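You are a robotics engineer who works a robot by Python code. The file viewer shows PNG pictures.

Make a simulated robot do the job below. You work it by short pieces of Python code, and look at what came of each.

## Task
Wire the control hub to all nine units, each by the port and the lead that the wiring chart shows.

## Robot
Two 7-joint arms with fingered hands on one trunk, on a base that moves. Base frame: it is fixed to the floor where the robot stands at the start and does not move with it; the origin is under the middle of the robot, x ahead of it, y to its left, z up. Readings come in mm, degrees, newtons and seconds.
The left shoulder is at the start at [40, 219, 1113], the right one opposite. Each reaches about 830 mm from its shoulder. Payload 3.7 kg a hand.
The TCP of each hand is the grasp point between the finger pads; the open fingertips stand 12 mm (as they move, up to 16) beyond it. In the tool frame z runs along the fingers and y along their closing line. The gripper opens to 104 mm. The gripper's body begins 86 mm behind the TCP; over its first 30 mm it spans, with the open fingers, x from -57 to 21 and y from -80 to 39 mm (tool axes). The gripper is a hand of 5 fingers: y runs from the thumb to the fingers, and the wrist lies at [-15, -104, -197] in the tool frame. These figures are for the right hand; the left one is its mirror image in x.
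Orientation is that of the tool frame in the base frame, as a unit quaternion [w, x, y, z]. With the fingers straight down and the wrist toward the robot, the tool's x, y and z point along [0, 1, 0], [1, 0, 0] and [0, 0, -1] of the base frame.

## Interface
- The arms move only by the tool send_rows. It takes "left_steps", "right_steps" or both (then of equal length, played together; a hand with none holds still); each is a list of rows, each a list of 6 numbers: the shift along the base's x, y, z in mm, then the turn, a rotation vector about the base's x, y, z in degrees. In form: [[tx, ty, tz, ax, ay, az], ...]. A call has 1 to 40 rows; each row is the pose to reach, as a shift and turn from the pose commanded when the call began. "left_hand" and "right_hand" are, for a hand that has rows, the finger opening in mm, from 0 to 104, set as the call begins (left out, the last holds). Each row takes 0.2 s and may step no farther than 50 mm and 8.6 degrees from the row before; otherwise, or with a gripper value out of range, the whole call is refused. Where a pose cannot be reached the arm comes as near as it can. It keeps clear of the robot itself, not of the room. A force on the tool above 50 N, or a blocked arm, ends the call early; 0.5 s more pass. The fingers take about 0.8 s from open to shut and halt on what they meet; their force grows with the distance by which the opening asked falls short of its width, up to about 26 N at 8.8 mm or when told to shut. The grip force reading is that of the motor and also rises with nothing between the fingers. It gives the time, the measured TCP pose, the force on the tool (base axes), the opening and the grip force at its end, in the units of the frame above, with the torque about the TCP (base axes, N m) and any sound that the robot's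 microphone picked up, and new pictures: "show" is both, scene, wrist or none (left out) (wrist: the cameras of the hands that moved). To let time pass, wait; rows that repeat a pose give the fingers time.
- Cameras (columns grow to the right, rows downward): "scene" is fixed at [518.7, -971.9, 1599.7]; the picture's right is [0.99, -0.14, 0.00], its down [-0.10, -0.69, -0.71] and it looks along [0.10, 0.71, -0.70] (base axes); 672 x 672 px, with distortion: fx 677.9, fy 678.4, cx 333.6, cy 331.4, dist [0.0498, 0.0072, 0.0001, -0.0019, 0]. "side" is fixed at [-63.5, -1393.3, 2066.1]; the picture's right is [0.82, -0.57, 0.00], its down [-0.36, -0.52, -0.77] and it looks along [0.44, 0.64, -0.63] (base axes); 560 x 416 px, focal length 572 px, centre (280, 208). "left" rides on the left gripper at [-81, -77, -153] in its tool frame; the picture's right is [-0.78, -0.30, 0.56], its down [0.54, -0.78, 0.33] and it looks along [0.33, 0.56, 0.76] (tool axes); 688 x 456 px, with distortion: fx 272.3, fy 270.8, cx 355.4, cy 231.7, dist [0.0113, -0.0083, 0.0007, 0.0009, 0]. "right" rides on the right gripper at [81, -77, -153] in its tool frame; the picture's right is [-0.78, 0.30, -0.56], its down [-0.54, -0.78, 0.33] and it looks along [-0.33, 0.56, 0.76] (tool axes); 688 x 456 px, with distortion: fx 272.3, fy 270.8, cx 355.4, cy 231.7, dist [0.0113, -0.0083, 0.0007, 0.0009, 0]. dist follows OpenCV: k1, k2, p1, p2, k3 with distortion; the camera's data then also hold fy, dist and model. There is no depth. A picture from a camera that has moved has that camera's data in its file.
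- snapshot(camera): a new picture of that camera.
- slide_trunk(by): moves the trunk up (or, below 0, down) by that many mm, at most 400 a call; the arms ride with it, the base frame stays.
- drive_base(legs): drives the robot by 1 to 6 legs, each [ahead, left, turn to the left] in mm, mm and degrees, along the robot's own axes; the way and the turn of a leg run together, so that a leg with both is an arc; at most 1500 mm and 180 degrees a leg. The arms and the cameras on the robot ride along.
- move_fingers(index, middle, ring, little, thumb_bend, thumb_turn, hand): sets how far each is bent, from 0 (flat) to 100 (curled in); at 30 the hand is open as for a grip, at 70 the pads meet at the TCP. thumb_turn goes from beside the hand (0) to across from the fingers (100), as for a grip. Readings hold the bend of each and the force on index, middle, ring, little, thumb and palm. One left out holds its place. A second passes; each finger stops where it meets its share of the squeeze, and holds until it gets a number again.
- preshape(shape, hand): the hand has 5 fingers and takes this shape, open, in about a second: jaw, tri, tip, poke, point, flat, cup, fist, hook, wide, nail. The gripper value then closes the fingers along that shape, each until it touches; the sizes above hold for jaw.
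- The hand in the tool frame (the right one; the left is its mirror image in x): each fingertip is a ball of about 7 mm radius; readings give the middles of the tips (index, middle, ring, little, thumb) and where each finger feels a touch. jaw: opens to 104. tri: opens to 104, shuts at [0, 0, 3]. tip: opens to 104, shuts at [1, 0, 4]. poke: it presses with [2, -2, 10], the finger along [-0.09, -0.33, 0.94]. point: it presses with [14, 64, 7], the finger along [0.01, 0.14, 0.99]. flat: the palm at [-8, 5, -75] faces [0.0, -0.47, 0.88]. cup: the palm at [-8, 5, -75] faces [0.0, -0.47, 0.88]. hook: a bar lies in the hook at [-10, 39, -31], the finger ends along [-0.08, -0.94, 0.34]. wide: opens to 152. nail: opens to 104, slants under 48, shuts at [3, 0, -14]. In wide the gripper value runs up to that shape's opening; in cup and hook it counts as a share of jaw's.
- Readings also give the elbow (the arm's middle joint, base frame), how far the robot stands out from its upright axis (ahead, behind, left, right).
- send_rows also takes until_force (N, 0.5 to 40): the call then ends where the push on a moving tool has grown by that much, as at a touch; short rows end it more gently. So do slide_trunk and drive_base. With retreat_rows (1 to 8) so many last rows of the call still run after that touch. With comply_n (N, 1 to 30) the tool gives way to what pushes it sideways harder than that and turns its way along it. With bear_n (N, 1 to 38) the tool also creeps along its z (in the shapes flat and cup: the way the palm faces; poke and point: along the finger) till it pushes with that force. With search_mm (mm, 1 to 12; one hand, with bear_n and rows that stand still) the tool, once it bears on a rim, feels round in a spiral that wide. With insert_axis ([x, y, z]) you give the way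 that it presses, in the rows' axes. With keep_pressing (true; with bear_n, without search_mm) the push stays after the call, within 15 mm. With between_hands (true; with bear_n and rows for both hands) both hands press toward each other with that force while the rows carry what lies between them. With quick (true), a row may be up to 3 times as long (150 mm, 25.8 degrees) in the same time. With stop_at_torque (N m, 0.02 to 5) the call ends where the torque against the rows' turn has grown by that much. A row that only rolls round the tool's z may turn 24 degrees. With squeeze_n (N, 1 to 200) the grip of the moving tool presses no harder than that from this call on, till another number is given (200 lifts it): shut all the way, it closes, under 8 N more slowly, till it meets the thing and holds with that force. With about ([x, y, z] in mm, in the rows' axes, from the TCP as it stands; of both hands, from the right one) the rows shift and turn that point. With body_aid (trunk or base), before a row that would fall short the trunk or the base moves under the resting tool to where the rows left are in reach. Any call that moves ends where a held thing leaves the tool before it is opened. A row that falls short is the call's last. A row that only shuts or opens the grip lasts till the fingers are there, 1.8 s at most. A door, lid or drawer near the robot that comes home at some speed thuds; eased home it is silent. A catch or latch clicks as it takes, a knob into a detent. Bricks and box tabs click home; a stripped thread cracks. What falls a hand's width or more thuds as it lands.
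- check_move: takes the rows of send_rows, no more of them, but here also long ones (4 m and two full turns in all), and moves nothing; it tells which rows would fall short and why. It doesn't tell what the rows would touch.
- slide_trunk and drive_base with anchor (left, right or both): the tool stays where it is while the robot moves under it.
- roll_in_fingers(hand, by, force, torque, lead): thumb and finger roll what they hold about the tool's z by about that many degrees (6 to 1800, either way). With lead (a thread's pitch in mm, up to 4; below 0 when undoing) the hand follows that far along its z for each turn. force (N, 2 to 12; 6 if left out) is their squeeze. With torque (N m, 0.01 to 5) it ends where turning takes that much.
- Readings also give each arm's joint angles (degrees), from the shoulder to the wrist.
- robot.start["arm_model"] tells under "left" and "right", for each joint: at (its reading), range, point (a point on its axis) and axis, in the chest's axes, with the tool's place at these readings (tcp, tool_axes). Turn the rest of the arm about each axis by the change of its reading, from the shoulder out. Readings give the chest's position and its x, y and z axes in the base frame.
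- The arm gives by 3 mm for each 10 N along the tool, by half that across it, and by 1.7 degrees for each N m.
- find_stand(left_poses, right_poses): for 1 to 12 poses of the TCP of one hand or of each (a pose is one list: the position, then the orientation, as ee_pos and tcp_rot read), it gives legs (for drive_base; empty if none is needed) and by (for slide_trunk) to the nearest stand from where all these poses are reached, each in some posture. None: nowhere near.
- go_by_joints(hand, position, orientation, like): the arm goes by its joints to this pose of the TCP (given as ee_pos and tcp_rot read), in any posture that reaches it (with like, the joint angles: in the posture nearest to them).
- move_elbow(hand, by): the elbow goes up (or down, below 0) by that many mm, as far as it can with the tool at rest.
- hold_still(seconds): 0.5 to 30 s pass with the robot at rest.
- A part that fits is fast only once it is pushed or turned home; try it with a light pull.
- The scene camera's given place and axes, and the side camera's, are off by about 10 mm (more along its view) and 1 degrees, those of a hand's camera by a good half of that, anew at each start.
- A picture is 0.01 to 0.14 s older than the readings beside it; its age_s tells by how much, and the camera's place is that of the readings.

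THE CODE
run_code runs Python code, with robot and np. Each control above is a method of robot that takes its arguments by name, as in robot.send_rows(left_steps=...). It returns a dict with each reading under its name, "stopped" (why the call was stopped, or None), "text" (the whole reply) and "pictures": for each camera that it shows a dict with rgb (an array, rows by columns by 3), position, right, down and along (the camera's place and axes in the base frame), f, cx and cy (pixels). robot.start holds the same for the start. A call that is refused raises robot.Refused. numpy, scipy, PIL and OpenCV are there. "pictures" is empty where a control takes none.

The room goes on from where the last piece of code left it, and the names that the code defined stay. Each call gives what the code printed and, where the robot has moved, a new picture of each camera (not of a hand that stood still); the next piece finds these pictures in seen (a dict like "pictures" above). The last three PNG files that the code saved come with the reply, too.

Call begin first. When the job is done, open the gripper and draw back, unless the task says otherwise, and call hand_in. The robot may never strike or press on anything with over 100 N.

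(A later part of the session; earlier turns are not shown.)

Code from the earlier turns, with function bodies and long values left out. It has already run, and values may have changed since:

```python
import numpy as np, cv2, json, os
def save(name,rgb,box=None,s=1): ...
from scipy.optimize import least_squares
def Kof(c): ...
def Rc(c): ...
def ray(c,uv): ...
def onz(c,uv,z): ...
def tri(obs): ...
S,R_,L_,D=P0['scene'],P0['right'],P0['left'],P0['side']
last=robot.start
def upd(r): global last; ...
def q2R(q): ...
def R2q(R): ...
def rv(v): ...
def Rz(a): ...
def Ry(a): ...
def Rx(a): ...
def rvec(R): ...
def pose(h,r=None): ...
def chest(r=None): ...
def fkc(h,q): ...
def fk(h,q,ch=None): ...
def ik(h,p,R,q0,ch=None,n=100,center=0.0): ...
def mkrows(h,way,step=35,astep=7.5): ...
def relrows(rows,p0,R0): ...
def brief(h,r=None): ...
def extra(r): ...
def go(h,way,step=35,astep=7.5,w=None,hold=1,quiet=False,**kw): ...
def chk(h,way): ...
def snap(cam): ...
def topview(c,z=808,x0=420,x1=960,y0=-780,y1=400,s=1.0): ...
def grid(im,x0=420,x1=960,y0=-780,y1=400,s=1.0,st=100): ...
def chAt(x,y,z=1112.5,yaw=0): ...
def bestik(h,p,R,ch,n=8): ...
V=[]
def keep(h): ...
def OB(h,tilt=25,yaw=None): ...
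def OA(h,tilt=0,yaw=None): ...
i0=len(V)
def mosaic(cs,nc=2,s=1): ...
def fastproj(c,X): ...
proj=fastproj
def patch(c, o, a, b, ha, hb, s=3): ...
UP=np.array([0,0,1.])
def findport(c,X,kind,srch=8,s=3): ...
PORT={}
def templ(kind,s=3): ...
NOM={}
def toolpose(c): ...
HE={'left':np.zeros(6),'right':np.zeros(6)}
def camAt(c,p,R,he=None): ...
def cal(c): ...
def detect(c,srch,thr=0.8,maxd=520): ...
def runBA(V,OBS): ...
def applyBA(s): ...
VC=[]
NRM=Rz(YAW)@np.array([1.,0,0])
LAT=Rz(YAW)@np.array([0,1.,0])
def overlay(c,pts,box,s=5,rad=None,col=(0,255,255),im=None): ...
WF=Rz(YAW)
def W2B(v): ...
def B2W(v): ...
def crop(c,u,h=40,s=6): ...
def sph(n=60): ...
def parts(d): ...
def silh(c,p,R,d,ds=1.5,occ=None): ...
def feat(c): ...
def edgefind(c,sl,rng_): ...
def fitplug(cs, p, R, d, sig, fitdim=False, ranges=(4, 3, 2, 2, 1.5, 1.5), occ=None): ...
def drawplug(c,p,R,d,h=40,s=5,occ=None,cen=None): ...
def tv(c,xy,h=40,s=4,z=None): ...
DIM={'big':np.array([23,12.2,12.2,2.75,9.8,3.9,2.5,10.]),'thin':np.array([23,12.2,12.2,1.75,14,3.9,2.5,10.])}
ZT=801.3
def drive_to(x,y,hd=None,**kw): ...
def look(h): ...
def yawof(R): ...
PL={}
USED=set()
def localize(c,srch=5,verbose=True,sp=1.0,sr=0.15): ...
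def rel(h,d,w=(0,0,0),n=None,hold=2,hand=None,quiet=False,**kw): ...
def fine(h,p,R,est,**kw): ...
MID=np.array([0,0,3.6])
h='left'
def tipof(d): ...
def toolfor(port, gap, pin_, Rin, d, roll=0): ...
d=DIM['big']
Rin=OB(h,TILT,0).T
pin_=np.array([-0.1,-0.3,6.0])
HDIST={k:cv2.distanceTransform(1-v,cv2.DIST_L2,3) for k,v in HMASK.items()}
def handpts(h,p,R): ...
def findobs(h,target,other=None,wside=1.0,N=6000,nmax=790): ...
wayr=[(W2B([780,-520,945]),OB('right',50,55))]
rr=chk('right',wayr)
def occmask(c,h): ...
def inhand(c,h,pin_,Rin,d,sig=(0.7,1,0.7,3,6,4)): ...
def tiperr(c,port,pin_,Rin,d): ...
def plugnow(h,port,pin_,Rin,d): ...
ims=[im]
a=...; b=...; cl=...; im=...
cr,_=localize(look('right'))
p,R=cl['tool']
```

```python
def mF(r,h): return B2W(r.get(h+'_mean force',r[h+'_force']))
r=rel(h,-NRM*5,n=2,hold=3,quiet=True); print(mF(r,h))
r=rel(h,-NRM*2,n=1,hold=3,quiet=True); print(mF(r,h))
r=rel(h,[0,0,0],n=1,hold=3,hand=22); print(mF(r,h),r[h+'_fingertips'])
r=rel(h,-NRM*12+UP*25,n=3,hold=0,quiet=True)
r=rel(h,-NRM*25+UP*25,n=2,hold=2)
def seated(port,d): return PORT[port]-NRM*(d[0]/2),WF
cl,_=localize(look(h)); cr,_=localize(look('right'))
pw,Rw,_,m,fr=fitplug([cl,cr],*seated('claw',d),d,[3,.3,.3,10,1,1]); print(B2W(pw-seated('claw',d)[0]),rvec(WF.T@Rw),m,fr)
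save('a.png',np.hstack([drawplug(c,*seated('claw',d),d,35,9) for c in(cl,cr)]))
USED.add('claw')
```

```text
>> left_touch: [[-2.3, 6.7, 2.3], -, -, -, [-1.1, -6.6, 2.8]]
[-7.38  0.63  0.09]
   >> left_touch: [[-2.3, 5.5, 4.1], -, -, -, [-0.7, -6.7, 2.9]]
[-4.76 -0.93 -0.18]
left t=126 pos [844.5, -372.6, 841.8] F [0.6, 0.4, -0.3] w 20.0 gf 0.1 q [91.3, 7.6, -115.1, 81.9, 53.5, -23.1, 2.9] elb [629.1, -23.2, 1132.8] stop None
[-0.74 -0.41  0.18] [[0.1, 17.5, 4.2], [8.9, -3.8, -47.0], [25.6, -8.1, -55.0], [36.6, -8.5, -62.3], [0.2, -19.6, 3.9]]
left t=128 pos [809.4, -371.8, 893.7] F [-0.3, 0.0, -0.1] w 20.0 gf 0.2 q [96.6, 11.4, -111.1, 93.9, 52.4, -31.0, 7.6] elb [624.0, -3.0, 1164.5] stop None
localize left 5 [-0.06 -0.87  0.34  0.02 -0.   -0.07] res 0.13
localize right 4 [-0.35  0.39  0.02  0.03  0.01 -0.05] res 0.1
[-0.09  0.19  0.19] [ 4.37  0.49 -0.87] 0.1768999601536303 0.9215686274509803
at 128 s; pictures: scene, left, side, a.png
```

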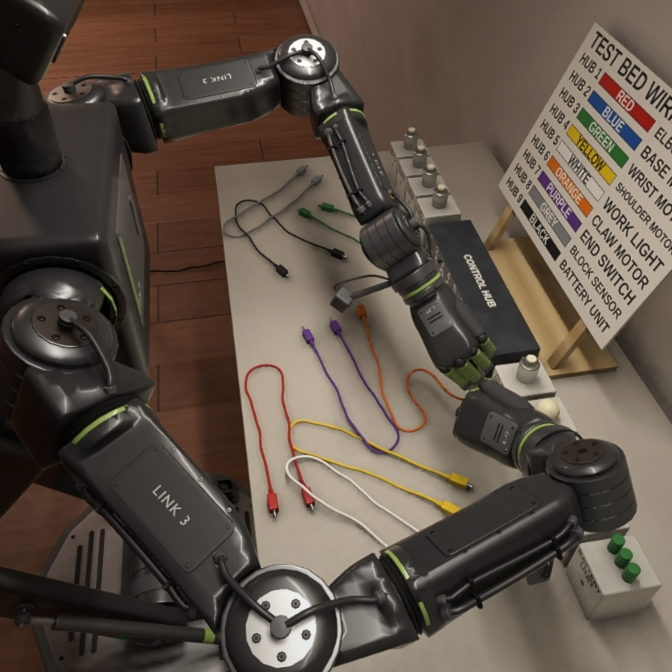

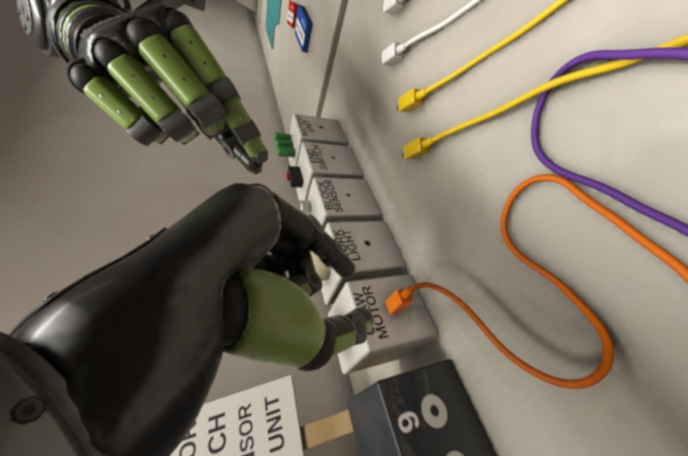

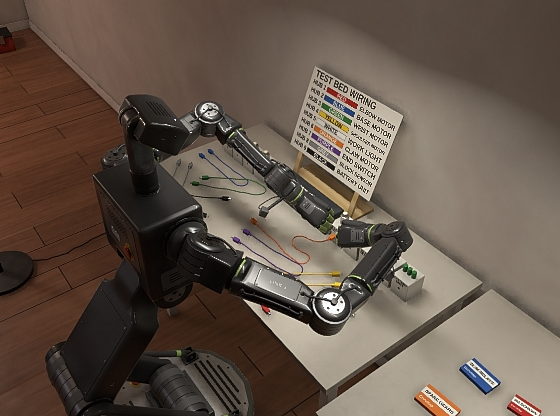

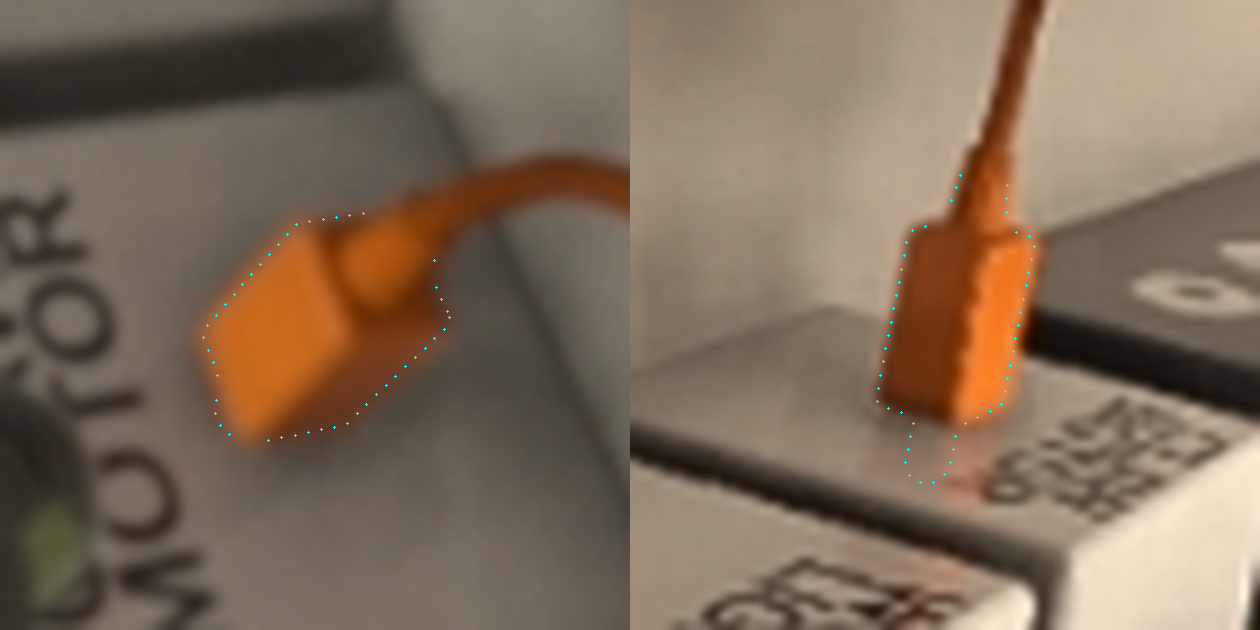

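```python
r=go('right',[(W2B([760,-570,990]),OB('right',40,40)),(W2B([700,-680,1030]),OB('right',25,0))])
ZC=807.3
def coarse(cs,p,yaw,d,rad=8,dy=20,st=1.0):
    g=np.arange(-rad,rad+.01,st); DX,DY=np.meshgrid(g,g); Dv=np.c_[DX.ravel(),DY.ravel(),np.zeros(DX.size)]
    best=(-1,); ps=parts(d); o0=np.cumsum([0]+[len(q) for q in ps]); A=np.vstack(ps)
    for a in np.arange(-dy,dy+.01,4):
        R=Rz(yaw+a); sc=np.zeros(len(Dv))
        for c in cs:
            sl=silh(c,p,R,d,2.0)
            if len(sl)<8: continue
            k=sl[:,0].astype(int); X=(A[o0[k]+sl[:,1].astype(int)]*(1-sl[:,3:4])+A[o0[k]+sl[:,2].astype(int)]*sl[:,3:4])@R.T+p
            U=proj(c,X[None]+Dv[:,None]); n=sl[None,:,6:8]
            f=lambda U:cv2.remap(feat(c),U[...,0].astype(np.float32),U[...,1].astype(np.float32),cv2.INTER_LINEAR,borderMode=cv2.BORDER_REPLICATE)
            sc+=np.sqrt(np.minimum(np.linalg.norm(f(U+1.2*n)-f(U-1.2*n),axis=2),30)).mean(1)
        j=sc.argmax()
        if sc[j]>best[0]: best=(sc[j],p+Dv[j],R)
    return best[1],best[2]
def visible(c,p,maxd=420):
    v=p-c['position']
    if v@c['along']<30 or np.linalg.norm(v)>maxd: return False
    u=proj(c,p)
    if not(15<u[0]<c['rgb'].shape[1]-15 and 15<u[1]<c['rgb'].shape[0]-15): return False
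    return 'hand' not in c or HDIST[c['hand']][int(u[1]),int(u[0])]>8
def kind(k): return DIM['thin'] if k[:2] in('pu','gy') else DIM['big']
G0={'blA':(768,325,90),'blB':(725,318,92),'gnA':(668,182,148),'gnB':(620,165,150),'gyA':(660,283,58),'gyB':(630,330,58),'bkA':(665,28,-50),'bkB':(556,-8,-68),'puA':(635,-167,103),'puB':(587,-180,103),'yeA':(757,-485,-35),'yeB':(735,-525,-38),'whA':(720,-585,-50),'whB':(690,-620,-55),'reA':(553,-480,-85),'reB':(505,-485,-90)}
ims=[];sc_obs=[]
for k,(x,y,a) in G0.items():
    p=np.array([x+14,y+4,ZC]); cs=[c for c in VC if visible(c,p)]
    if not cs: cs=[c for c in VC if visible(c,p,700)]
    cs=sorted(cs,key=lambda c:np.linalg.norm(c['position']-p))[:4]
    p,R=coarse(cs,p,a,kind(k),rad=14,dy=12,st=1.4)
    p,R,_,m,fr=fitplug(cs,p,R,kind(k),[2,2,.3,1,1,5]); PL[k]=(p,R); print(k,p,round(yawof(R)),len(cs),round(m,2),round(fr,2),p[:2]-(x,y))
    ims.append(cv2.resize(drawplug(cs[0],p,R,kind(k),45,4),(300,300)))
save('a.png',mosaic(ims,4))
```

```text
right t=131 pos [722.0, -655.7, 1027.7] F [-0.5, -0.4, -0.6] w 16.4 gf 0.1 q [69.6, 87.0, -53.4, 100.0, 122.7, -74.9, -83.5] elb [376.3, -808.1, 1130.6] stop None
blA [784.36 314.77 807.23] 88 2 0.18 0.84 [ 16.36 -10.23]
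blB [741.57 308.06 807.2 ] 94 2 0.18 0.85 [16.57 -9.94]
gnA [682.62 174.68 807.34] 149 4 0.21 0.87 [14.62 -7.32]
gnB [637.32 159.86 808.27] 132 3 0.43 0.61 [17.32 -5.14]
gyA [673.42 274.56 807.43] 49 2 0.3 0.81 [13.42 -8.44]
gyB [649.27 321.35 807.32] 49 1 0.46 0.65 [19.27 -8.65]
bkA [681.45  24.9  807.09] -43 4 0.19 0.91 [16.45 -3.1 ]
bkB [573.85  -9.7  807.19] -60 2 0.15 0.98 [17.85 -1.7 ]
puA [ 648.71 -167.46  807.24] 105 4 0.28 0.83 [13.71 -0.46]
puB [ 600.88 -181.77  807.48] 105 4 0.25 0.84 [13.88 -1.77]
yeA [ 771.5  -483.39  807.66] -34 4 0.2 0.92 [14.5   1.61]
yeB [ 749.04 -523.9   807.66] -41 4 0.25 0.89 [14.04  1.1 ]
whA [ 736.71 -586.44  806.73] -47 3 0.29 0.73 [16.71 -1.44]
whB [ 702.79 -621.7   807.28] -57 2 0.26 0.87 [12.79 -1.7 ]
reA [ 566.14 -478.82  807.39] -79 1 0.2 0.87 [13.14  1.18]
Traceback (most recent call last):
  File "code29", line 33, in <module>
    p,R,_,m,fr=fitplug(cs,p,R,kind(k),[2,2,.3,1,1,5]); PL[k]=(p,R); print(k,p,round(yawof(R)),len(cs),round(m,2),round(fr,2),p[:2]-(x,y))
               ~~~~~~~^^^^^^^^^^^^^^^^^^^^^^^^^^^^^^^
  File "code18", line 61, in fitplug
    e=res(s.x,True)
  File "code18", line 58, in res
    if raw: return np.concatenate(out)
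                   ~~~~~~~~~~~~~~^^^^^
ValueError: need at least one array to concatenate
at 131 s; pictures: scene, right, side
```

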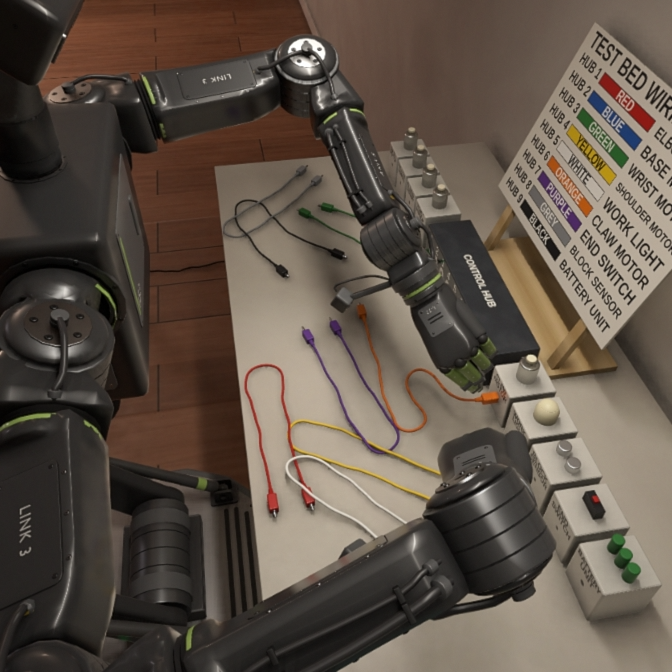

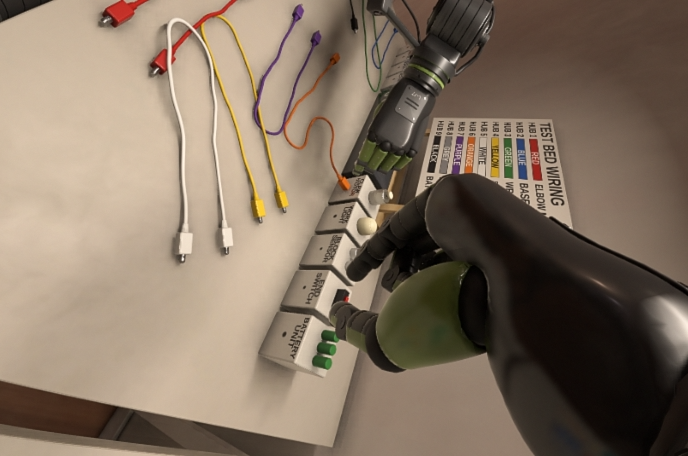

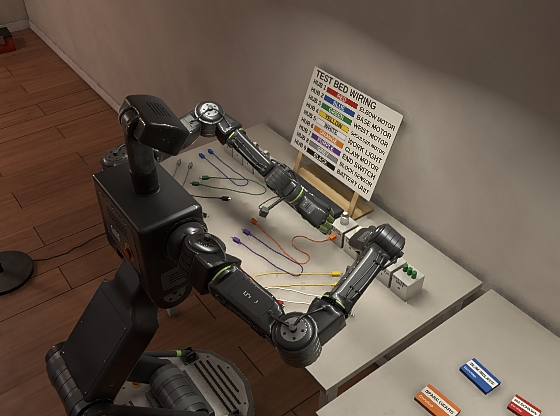

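```python
cor={'blA':(329,132),'blB':(291,139),'gnA':(254,213),'gyA':(233,160),'bkA':(275,306),'bkB':(165,341),'puA':(271,453),'puB':(216,472),'yeA':(518,762),'yeB':(502,819),'whA':(509,912),'whB':(470,973),'oA':(346,357)}
X=[PL[k][0] for k in cor]; U=list(cor.values())
for k,u in {'battery':(765,966),'switch':(713,855),'sensor':(668,760),'light':(629,672),'claw':(595,594),'h9':(559,516)}.items(): X.append(PORT[k]);U.append(u)
X=np.array(X);U=(np.array(U)+0.5)/2-0.5+(200,100)
def modcam(c,x):
    d=dict(c); d.pop('ft',None); d['position']=np.array(c['position'])+x[:3]; d['right'],d['down'],d['along']=(rv(x[3:])@Rc(c)).T; return d
s=least_squares(lambda x:np.r_[(proj(modcam(S,x),X)-U).ravel()/0.4,x[:3]/15,x[3:]],np.zeros(6),loss='soft_l1'); print(s.x,np.abs(s.fun[:-6]).max()*.4)
SC=modcam(S,s.x)
def scene():
    d=dict(SC); d['rgb']=snap('scene')['rgb']; d.pop('ft',None); return d
print('reB',onz(SC,(273,502),ZC))
p0=onz(SC,(363,312),ZC); print(p0, onz(SC,(367,332),ZC))
r=go('left',[((760,-300,930),OB('left',35,30)),(p0+[0,0,100],OB('left',35,95))],w=30,hold=3)
c,_=localize(look('left'))
p,R=coarse([c],p0,100,d); p,R,_,m,fr=fitplug([c],p,R,d,[2,2,.3,1,1,5]); print(p,yawof(R),m,fr); PL['oB']=(p,R)
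save('a.png',drawplug(c,p,R,d,50,5))
```

```text
[ 0.67 13.55  7.81 -0.97 -0.6  -0.41] 0.7375993718529799
reB [ 518.9  -480.89  807.3 ]
[ 700.92 -138.48  807.3 ] [ 699.09 -186.61  807.3 ]
left t=134 pos [696.7, -139.8, 904.9] F [0.5, 0.5, -0.5] w 26.5 gf 0.1 q [100.4, 17.0, -111.5, 118.4, 59.3, -107.6, 91.5] elb [617.1, 28.6, 1180.9] stop None
localize left 7 [ 0.71 -0.61  0.65  0.01 -0.06 -0.02] res 0.05
[ 698.35 -135.25  807.18] 92.02906302995741 0.20720265042731154 0.9482758620689655
at 134 s; pictures: scene, left, side, a.png
```

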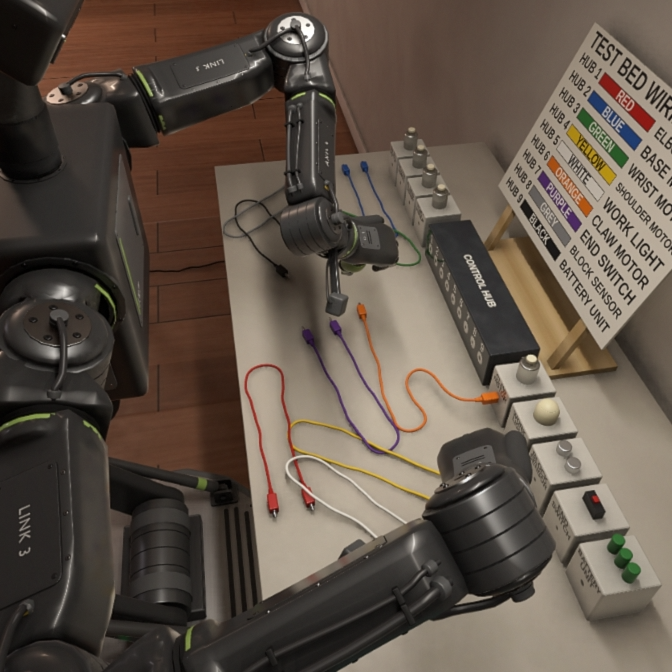

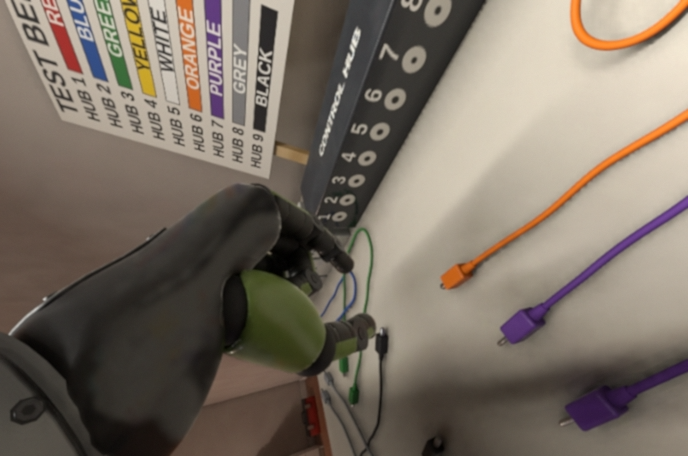

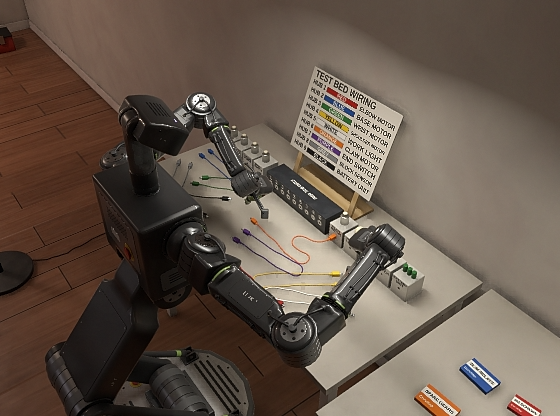

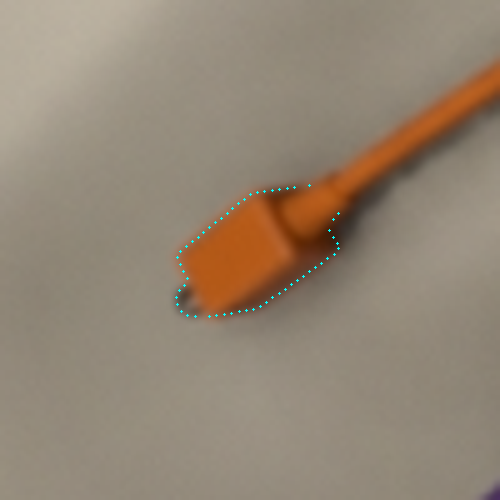

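```python
HEARD=[]
def extra(r):
    keys=set(k for k in robot.start.keys())
    for l in r['text'].split('\n'):
        k=l.split(':')[0]
        if k=='heard': HEARD.append((r['time'],l))
        if k not in keys and 'mean force' not in k and 'joints allow' not in k and '_touch' not in k and not l.startswith('at '): print('   >>',l[:170])
def brief(h,r=None):
    r=r or last
    print(h,'t=%.0f'%r['time'],'pos',r[h+'_ee_pos'],'F',r[h+'_force'],'w',r[h+'_width'],'gf',r[h+'_grip_force'],'q',[round(x) for x in r[h+'_joint angles']],'elbz',round(r[h+'_elbow'][2]),'STOPPED' if r['stopped'] else '')
HOLD={}
def LL(h): return localize(look(h),verbose=False)[0]
def hover(h,p,R,d,tilt=35,z=45,w=28,search=True):
    Rg=OB(h,tilt,yawof(R)); go(h,[(p+[0,0,z]-R[:,0]*5,Rg)],w=w,hold=3)
    c=LL(h)
    if search: p,R=coarse([c],np.array([p[0],p[1],ZC]),yawof(R),d,rad=5,dy=12)
    p,R,_,m,fr=fitplug([c],p,R,d,[2,2,.3,1,1,5]); print('hover fit',p,round(yawof(R),1),round(m,2),round(fr,2))
    return p,R,drawplug(c,p,R,d,42,5)
def grasp(h,p,R,d,tilt=35,back=3.0,lift=40):
    Rg=OB(h,tilt,yawof(R)); G=p-back*R[:,0]; G[2]=ZT+7.8; Tg=G-Rg@MID
    c=LL(h); fine(h,Tg+[0,0,14],Rg,c['tool'],quiet=True)
    c=LL(h); r=fine(h,Tg+[0,0,6],Rg,c['tool'],n=2,quiet=True)
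    c=LL(h); r=fine(h,Tg+[0,0,-4],Rg,c['tool'],n=8,hold=1,until_force=2.0,quiet=True)
    c=LL(h); e=c['tool'][0]-Tg; print('at grasp, off by',Rz(yawof(R)).T@e); im0=drawplug(c,p,R,d,30,7)
    if e[2]>3: print('TOO HIGH'); return [im0]
    rel(h,[0,0,0],n=1,hold=3,hand=0,squeeze_n=6,quiet=True)
    r=rel(h,[0,0,0],n=1,hold=2,hand=0,squeeze_n=20,quiet=True)
    c2=LL(h); tp=(c['tool'][0]+c2['tool'][0])/2
    pin_=c2['tool'][1].T@(p-tp); pin_[1]=-0.7; Rin=OB(h,tilt,0).T
    print('prior in hand',pin_,'w',r[h+'_width'],r[h+'_finger forces'])
    r=rel(h,[0,0,lift],n=max(4,int(lift/10)))
    HOLD[h]=[pin_,Rin,d]
    a,b,im=inhand(LL(h),h,pin_,Rin,d,sig=(0.4,0.7,0.4,4,6,4))
    return [im0,im]
def approach(h,port,via=(),gap=14,roll=0):
    pin_,Rin,d=HOLD[h]; T,Rt=toolfor(port,gap,pin_,Rin,d,roll)
    r=go(h,list(via)+[(T-NRM*20+UP*35,Rt),(T,Rt)],step=25,astep=6,hold=3)
    c=LL(h); a,b,im=inhand(c,h,pin_,Rin,d,sig=(0.4,0.7,0.4,4,6,4)); tiperr(c,port,pin_,Rin,d)
    return a,b,im
def insert(h,port,roll=0,fmax=14,off=(0,0)):
    pin_,Rin,d=HOLD[h]; o=LAT*off[0]+UP*off[1]
    for gap in (5,2.5):
        c=LL(h); T,Rt=toolfor(port,gap,pin_,Rin,d,roll); fine(h,T+o,Rt,c['tool'],n=2,quiet=True)
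    c=LL(h); e=tiperr(c,port,pin_,Rin,d)
    n0=len(HEARD); log=[]; snapd=False
    for i in range(22):
        cor=np.zeros(3)
        if i<2: cor=-0.7*(LAT*(e[1]-off[0])+UP*(e[2]-off[1]))
        r=rel(h,NRM*1.7+cor,n=1,hold=2,quiet=True); F=mF(r,h)
        c=LL(h); p,R=c['tool']; e=B2W(p+R@(pin_+Rin@tipof(d))-PORT[port]); log.append(np.r_[e,F])
        snapd=any('snap' in t[1] or 'click' in t[1] for t in HEARD[n0:])
        if snapd and -F[0]>10: break
        if np.linalg.norm(F)>fmax or r['stopped'] or e[0]>d[4]+9: break
    print(np.round(np.array(log),1).T); print('snap' if snapd else 'NO SNAP')
    return snapd
def release(h,port,w=21,up=(12,25)):
    d=HOLD[h][2]; F=mF(last,h)
    rel(h,NRM*max(F[0],-14)*0.55,n=2,hold=2,quiet=True)
    r=rel(h,[0,0,0],n=1,hold=3,hand=w,quiet=True); print('opened',mF(r,h),r[h+'_finger forces'])
    rel(h,-NRM*up[0]+UP*up[1],n=4,hold=0,quiet=True); r=rel(h,-NRM*25+UP*25,n=2,hold=3)
    USED.add(port); return checkseat(h,port,d)
def checkseat(h,port,d,roll=0):
    c=LL(h); p,R=seated(port,d); R=R@Rx(roll)
    pw,Rw,_,m,fr=fitplug([c],p,R,d,[3,.2,.2,12,1,1]); print('seat',port,B2W(pw-p),rvec(WF.T@Rw),round(m,2),round(fr,2))
    return drawplug(c,p,Rw,d,30,7)
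h='left'
p,R,im=hover(h,*PL['oB'],d); ims=[im]+grasp(h,p,R,d)
save('a.png',np.hstack(ims))
```

```text
left t=135 pos [700.7, -141.5, 854.7] F [-0.9, -0.3, 0.2] w 25.7 gf 0.0 q [98, 14, -120, 116, 54, -101, 95] elbz 1167 
hover fit [ 698.27 -135.25  807.24] 91.4 0.19 0.96
   >> stopped in row 6 (left hand): the force on the tool changed by as much as was asked; the commanded pose now lies on the row's line, as far along as the tool got
at grasp, off by [ 0.14 -0.65  0.88]
prior in hand [ 0.78 -0.7   7.51] w 7.1 [9.1, 0.0, 0.1, 0.0, 9.1, 0.1]
left t=143 pos [698.6, -138.8, 853.8] F [-0.2, -0.5, -0.1] w 7.1 gf 8.8 q [98, 15, -120, 118, 53, -101, 95] elbz 1166 
inhand [ 0.93 -0.84  7.41] turn [ 5.36 -0.76  0.82] tip shift [0.07 0.43 0.46] fit 0.16 0.92
at 143 s; pictures: scene, left, side, a.png
```

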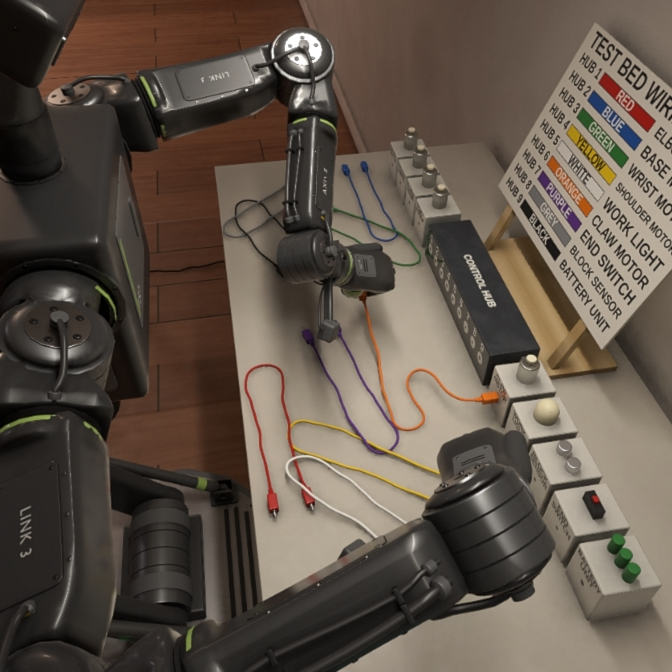

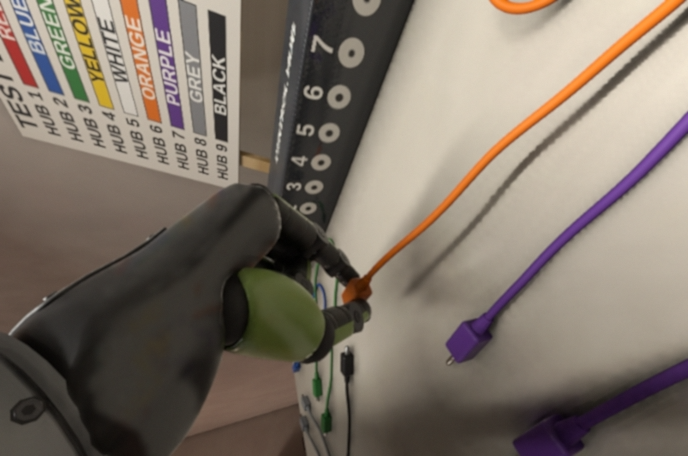

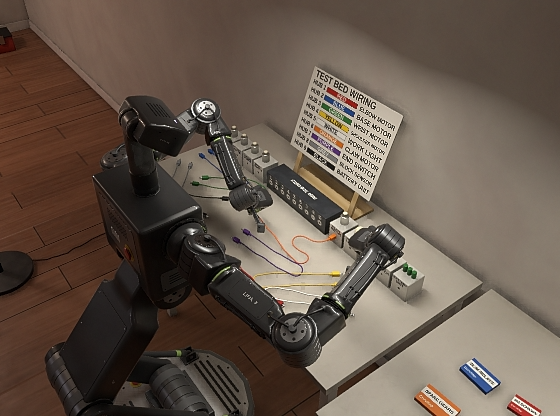

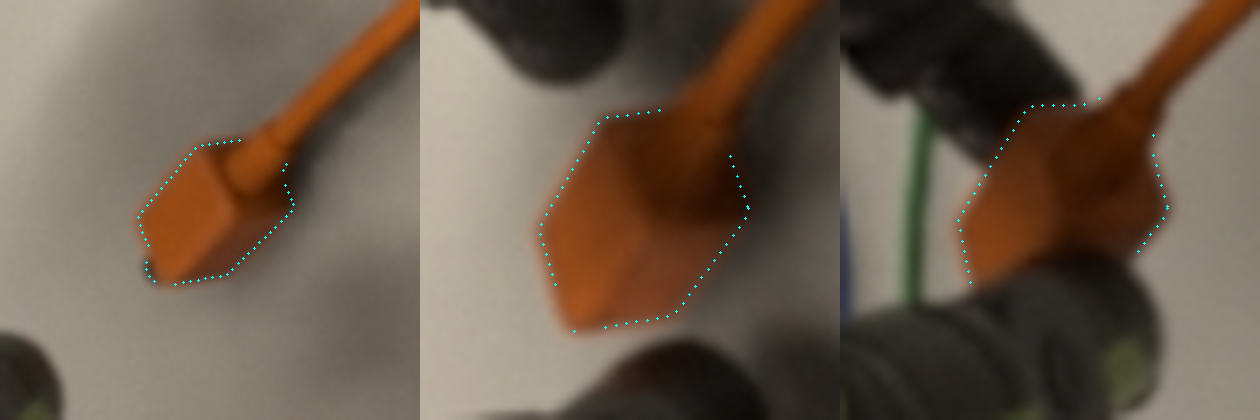

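```python
def doit(h,port,via=(),roll=0,tol=1.6,**kw):
    a,b,im=approach(h,port,via,roll=roll); pin_,Rin,d=HOLD[h]
    sh=Rin.T@((a+b@tipof(d))-(pin_+Rin@tipof(d))); ims=[im]
    if np.linalg.norm(sh[1:])>tol: print('plug has shifted; stop to look'); return ims
    HOLD[h][0]=pin_+Rin@np.r_[0,sh[1:]*0.6]
    if insert(h,port,roll=roll): ims.append(release(h,port,**kw))
    return ims
ims=doit(h,'h6',[((715,-150,880),OB(h,35,45))])
save('a.png',np.hstack(ims))
```

```text
left t=148 pos [810.3, -192.3, 841.6] F [0.9, 0.1, -0.1] w 7.0 gf 9.5 q [105, 32, -134, 103, 33, -10, 22] elbz 1192 
inhand [ 0.85 -0.14  7.26] turn [ 3.04 -2.9   2.74] tip shift [-0.14  0.43  1.34] fit 0.2 0.97
tip-port (n,l,z) [-14.51  -0.19  -1.21] turn [0.56 0.44 0.11]
tip-port (n,l,z) [-2.47  0.28 -0.68] turn [-0.32  0.44  0.29]
[[ -0.7   1.2   2.8   3.5   3.6   5.3   6.3   7.4   7.8   8.    8.6   8.9]
 [ -0.2  -0.5   1.3   0.1   0.5  -0.7  -1.6  -2.   -1.9  -2.1  -2.1  -2.1]
 [  0.4   0.3  -0.1   0.2   0.6   0.4   0.5   0.7   0.5   0.2   0.8   1. ]
 [  0.1  -0.3  -2.2  -3.7  -4.7  -5.1  -6.   -8.4  -9.6 -11.6 -13.1 -15.7]
 [  0.7  -0.6   0.2   0.2  -0.7  -0.9  -1.3  -0.7  -1.7  -0.3  -0.2  -0. ]
 [  0.3   0.2  -0.1  -0.7  -0.9  -0.4  -0.4  -0.    1.2   1.1   1.2   0.7]]
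NO SNAP
at 159 s; pictures: scene, left, side, a.png
```

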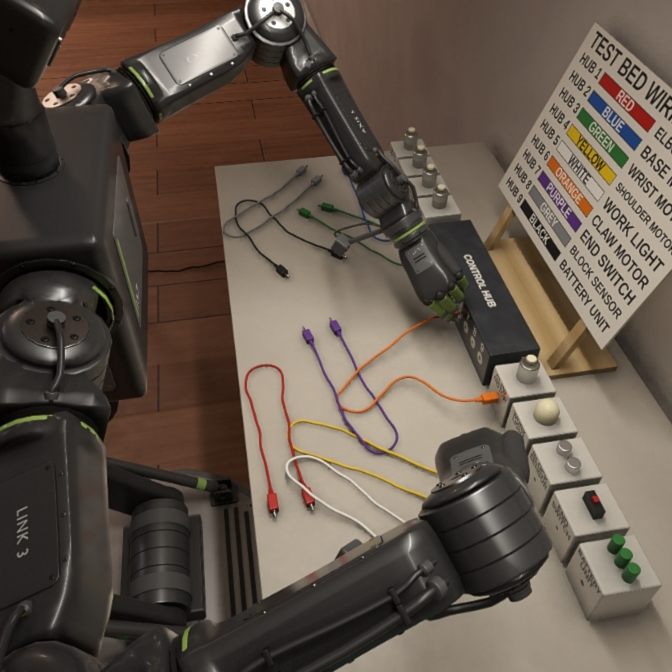

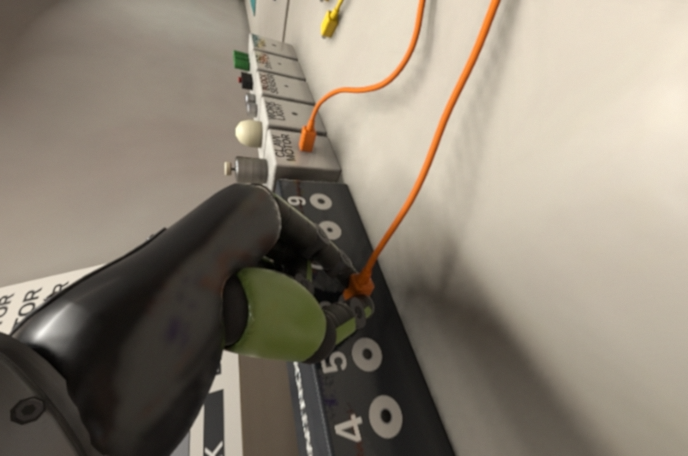

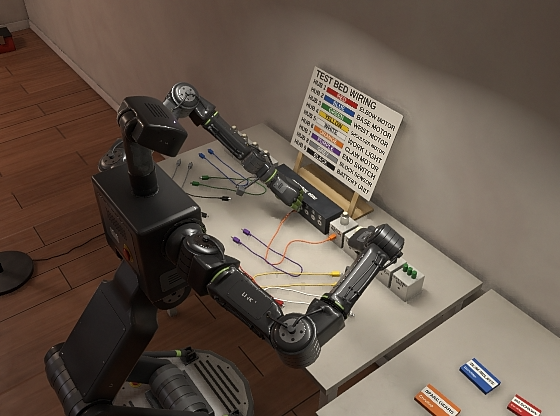

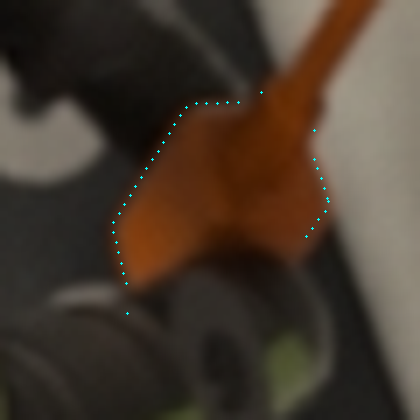

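```python
c=LL(h); p,R=c['tool']; pin_,Rin,d=HOLD[h]; print(last[h+'_finger forces'],[l for l in last['text'].split('\n') if 'touch' in l], last[h+'_torque'])
ps,Rs=seated('h6',d); oc=occmask(c,h)
# fit with the pin tip held on the port axis
pw,Rw,_,m,fr=fitplug([c],ps-NRM*5,Rs@Rx(4),d,[3,1,1,6,6,6],ranges=(4,3,2,2,1.5),occ=[oc]); print(B2W(pw+Rw@tipof(d)-PORT['h6']),rvec(WF.T@Rw),m,fr)
save('a.png',np.hstack([drawplug(c,ps,Rs@Rx(4),d,45,7,cen=ps),drawplug(c,pw,Rw,d,45,7,cen=ps)]))
cr=LL('right'); save('b.png',drawplug(cr,pw,Rw,d,40,9))
```

```text
[19.4, 0.1, 0.0, 0.0, 21.5, 0.0] ['left_touch: [[-2.0, 6.1, 2.6], -, -, -, [-1.4, -7.5, 3.6]]'] [0.02, 0.06, -0.02]
[2.83 2.75 2.28] [ 2.94 -1.78 10.82] 0.3334490889941432 0.75
at 159 s; pictures: a.png, b.png
```

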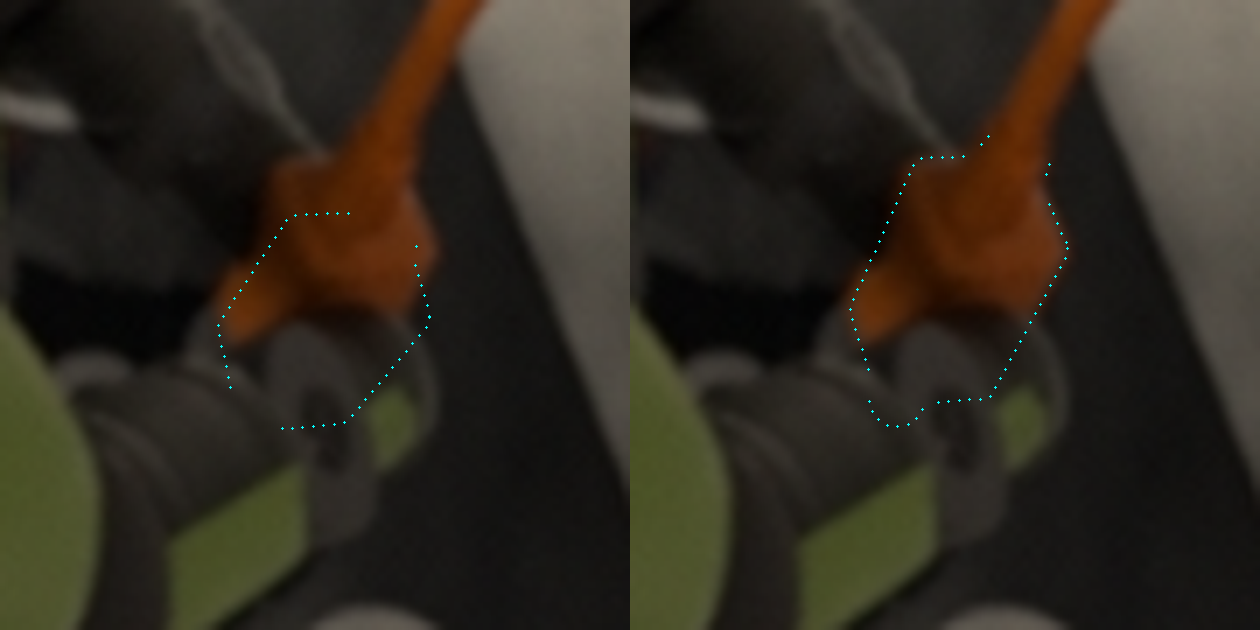

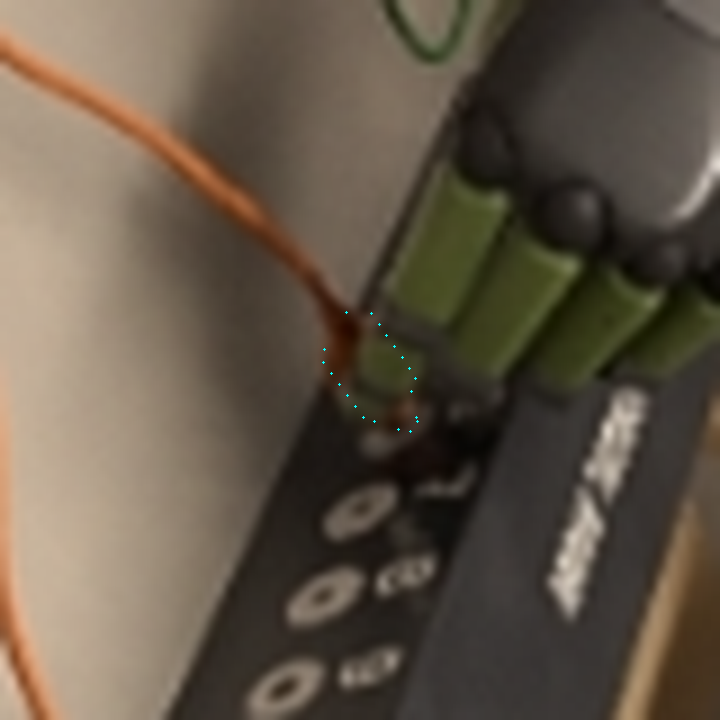

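```python
def fitport(c,h,port,d,depth,R0=None):
    # plug whose tip lies on the port's axis: depth, roll, pitch, yaw
    R0=WF@Rx(4 if h=='left' else -4) if R0 is None else R0
    tip=PORT[port]+NRM*depth; oc=occmask(c,h)
    pw,Rw,_,m,fr=fitplug([c],tip-R0@tipof(d),R0,d,[1.5,1.2,1.2,3,4,4],ranges=(4,3,2,1.5),occ=[oc])
    # slide along the view ray till the tip is nearest the axis
    v=pw-c['position']; v/=np.linalg.norm(v); e=B2W(pw+Rw@tipof(d)-PORT[port]); vw=B2W(v); t=-(e[1:]@vw[1:])/(vw[1:]@vw[1:])
    return pw,Rw,e,e+t*vw,rvec(WF.T@Rw),fr,oc
ims=[]
for dv in ([-4,1.5,0],[-3,2,0],[0,1,0]):
    r=rel(h,W2B(dv),n=2,hold=3,quiet=True); c=LL(h); e=tiperr(c,'h6',pin_,Rin,d)
    pw,Rw,e1,e2,a,fr,oc=fitport(c,h,'h6',d,4); print('  F',mF(r,h),e1,e2,a,fr); ims.append(drawplug(c,pw,Rw,d,30,7,oc))
save('a.png',np.hstack(ims))
```

```text
tip-port (n,l,z) [ 8.39 -0.94  1.  ] turn [-0.51  0.84 -0.14]
  F [-11.    -1.61  -0.72] [2.92 3.1  2.23] [ 8.3   0.64 -0.56] [ 3.59 -0.26  9.81] 0.8
tip-port (n,l,z) [7.13 2.06 0.73] turn [-0.49  0.68 -0.02]
  F [-7.53 -2.61 -1.32] [4.7  2.1  1.27] [ 8.16  0.54 -0.48] [6.66 1.87 1.66] 0.8947368421052632
tip-port (n,l,z) [7.2  2.21 0.82] turn [-0.46  0.69  0.  ]
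  F [-8.35 -2.13 -0.64] [5.59 2.12 1.  ] [ 8.76  0.69 -0.61] [7.23 1.31 2.15] 0.9166666666666666
at 162 s; pictures: scene, left, side, a.png
```

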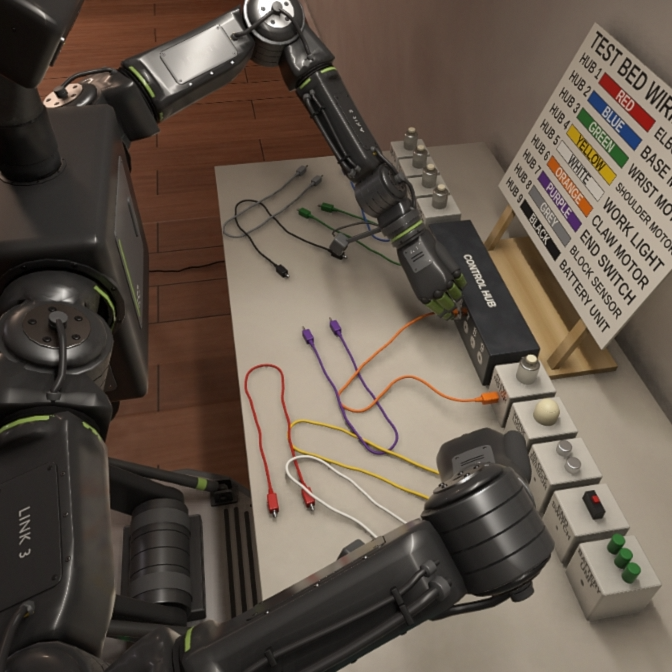

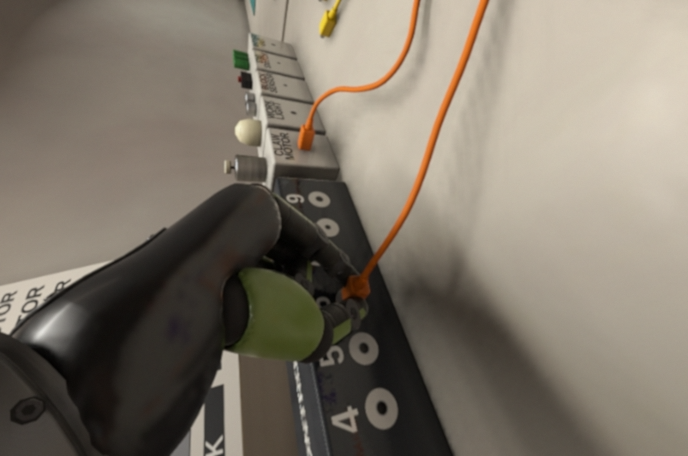

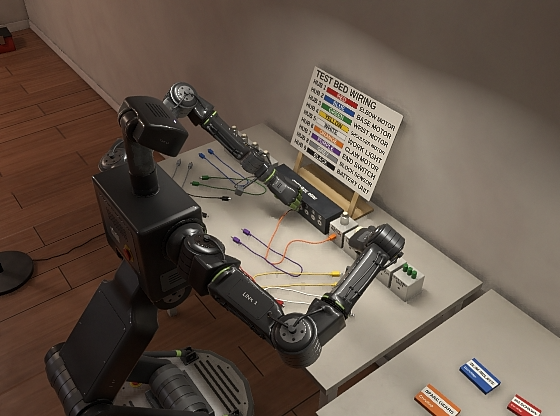

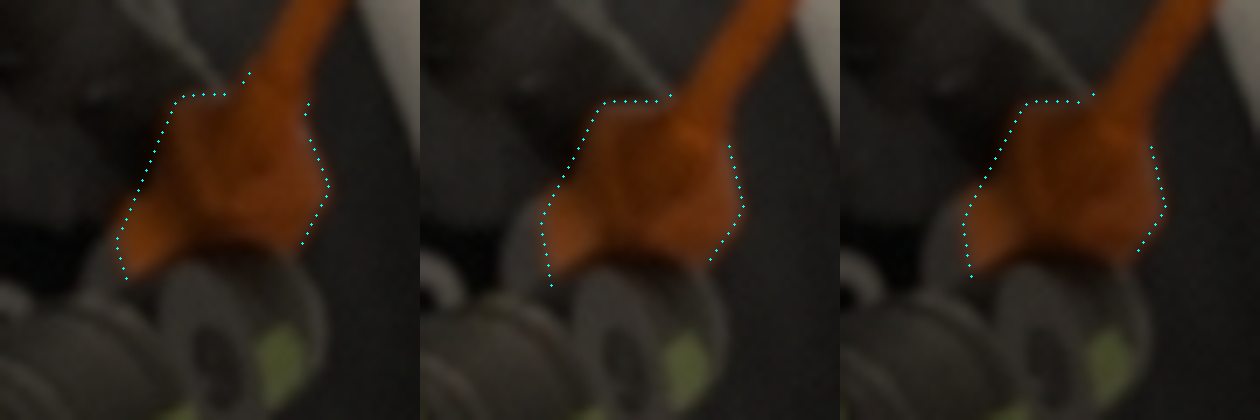

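```python
def push(h,port,off=(0,0),fmax=14,n=22,st=1.7,gain=0.6):
    pin_,Rin,d=HOLD[h]; n0=len(HEARD); log=[]; snapd=False
    c=LL(h); p,R=c['tool']; e=B2W(p+R@(pin_+Rin@tipof(d))-PORT[port])
    for i in range(n):
        cor=-gain*np.clip(e[1:]-off,-2,2)
        r=rel(h,W2B([st,*cor]),n=1,hold=3,quiet=True); F=mF(r,h)
        c=LL(h); p,R=c['tool']; e=B2W(p+R@(pin_+Rin@tipof(d))-PORT[port]); log.append(np.r_[e,F])
        snapd=any('snap' in t[1] or 'click' in t[1] for t in HEARD[n0:])
        if snapd and -F[0]>10: break
        if np.linalg.norm(F)>fmax or r['stopped'] or e[0]>d[4]+9: break
    print(np.round(np.array(log),1).T); print('snap' if snapd else 'NO SNAP')
    return snapd
if push(h,'h6',off=(1.2,0.8),fmax=16):
    save('a.png',release(h,'h6'))
else:
    c=LL(h); pw,Rw,e1,e2,a,fr,oc=fitport(c,h,'h6',d,5); print(e1,e2,a,fr); save('a.png',drawplug(c,pw,Rw,d,30,7,oc))
```

```text
>> heard: snap
[[  7.8   8.2  11.3  12. ]
 [  1.8   1.3   1.5   1.2]
 [  0.9   1.    0.8   0.5]
 [ -9.9 -10.9  -9.2 -10.9]
 [ -2.   -0.8  -2.5  -2.3]
 [ -0.6  -0.2  -1.1  -0.8]]
snap
opened [-0.37 -0.71 -0.29] [0.1, 0.0, 0.0, 0.0, 0.0, 0.0]
left t=171 pos [800.4, -188.9, 891.9] F [-1.1, -0.7, 0.5] w 21.9 gf 0.0 q [116, 32, -138, 109, 37, -8, 24] elbz 1239 
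seat h6 [-0.77  0.19 -0.02] [ 5.32  0.2  -1.08] 0.35 0.89
at 171 s; pictures: scene, left, side, a.png
```

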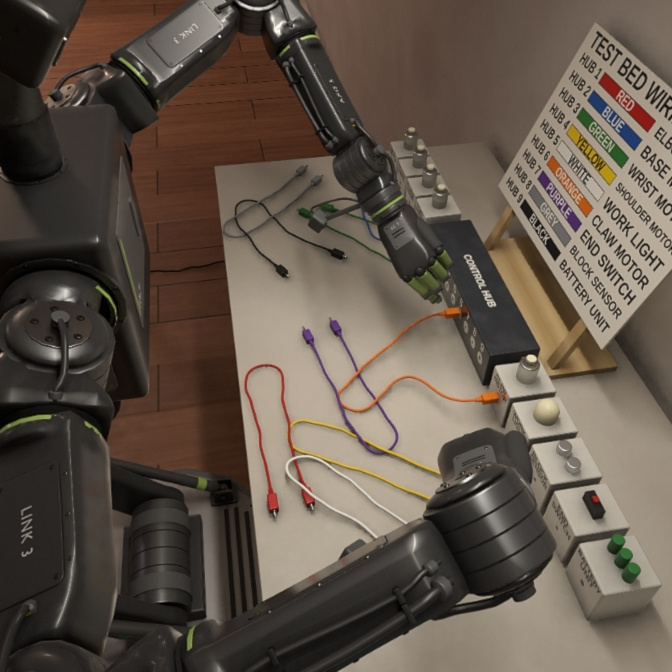

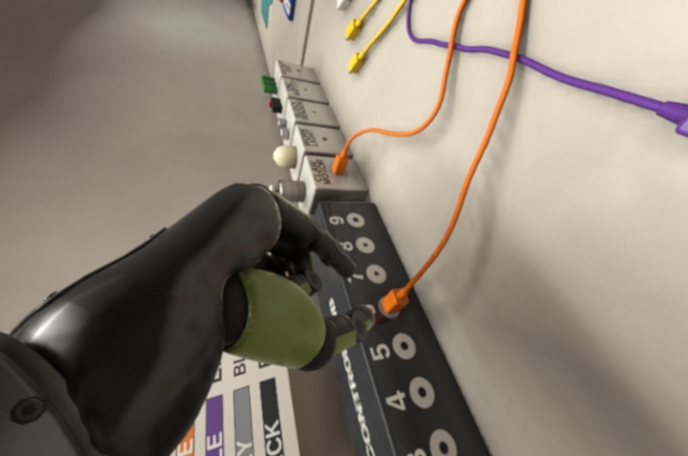

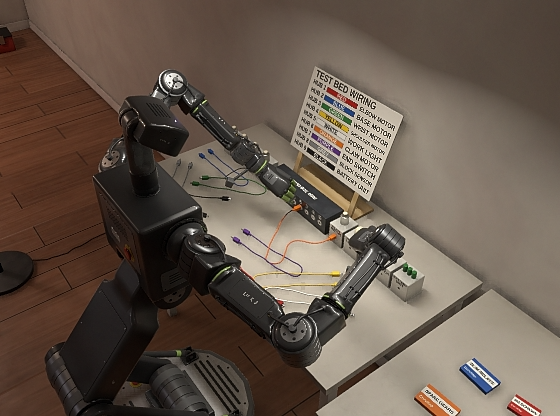

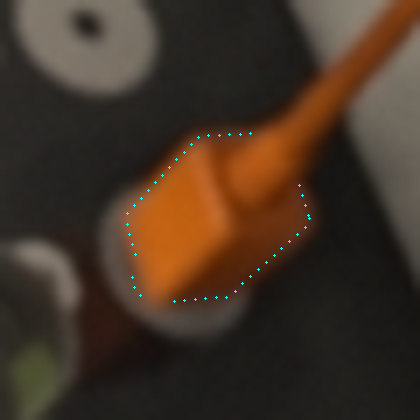

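```python
r=go('left',[((700,-60,960),OB('left',20,35))],w=9)
r=upd(robot.move_elbow(hand='left',by=-120)); extra(r); brief('left')
Tl=np.array([730,-130,930.]); Rl=OB('left',0,70)
ax=Rl@(OB('left',35,0).T@np.array([1.,0,0])); print(ax)
Cpos=Tl+Rl@MID-ax*260
c0=dict(V[i0]); best=[]
for psi in range(-40,41,10):
  for t in range(0,50,10):
    R=OB('right',t,psi); p=Cpos-R@(NOM['right'][0]+HE['right'][:3]); c=camAt(c0,p,R); u=proj(c,Tl)
    if 70<u[0]<620 and 70<u[1]<390 and HDIST['right'][int(u[1]),int(u[0])]>60:
        dm=np.linalg.norm(handpts('right',p,R)[:,None]-handpts('left',Tl,Rl)[None],axis=2).min()
        best.append((round(dm),psi,t,p,u))
for b in best: print(b)
```

```text
left t=173 pos [697.4, -62.5, 957.1] F [0.5, -0.9, -0.1] w 7.3 gf 0.1 q [134, 63, -137, 132, 71, -39, 13] elbz 1230 
left t=175 pos [696.6, -61.0, 955.6] F [-1.5, -0.1, 0.1] w 7.3 gf 0.1 q [80, 70, -75, 132, 70, -61, 3] elbz 1112 
[ 0.28  0.77 -0.57]
(130, -20, 0, array([ 750.77, -292.21,  933.26]), array([333.45,  95.79]))
(140, -20, 10, array([ 772.91, -300.27,  948.44]), array([309.86,  71.62]))
(114, -10, 0, array([ 742.76, -276.54,  933.26]), array([365.57, 127.25]))
(119, -10, 10, array([ 765.97, -280.63,  948.44]), array([340.  , 110.24]))
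(129, -10, 20, array([ 786.22, -284.2 ,  967.49]), array([315.32,  88.16]))
(107, 0, 20, array([ 776.29, -262.49,  967.49]), array([336.09, 130.74]))
(118, 0, 30, array([ 793.24, -262.49,  989.82]), array([309.22, 109.17]))
(129, 0, 40, array([ 806.05, -262.49, 1014.75]), array([282.68,  81.59]))
(98, 10, 30, array([ 779.42, -239.88,  989.82]), array([320.93, 152.97]))
(107, 10, 40, array([ 792.05, -237.66, 1014.75]), array([291.08, 130.22]))
(91, 20, 40, array([ 773.94, -215.64, 1014.75]), array([294.46, 173.74]))
at 175 s; pictures: scene, left, side
```

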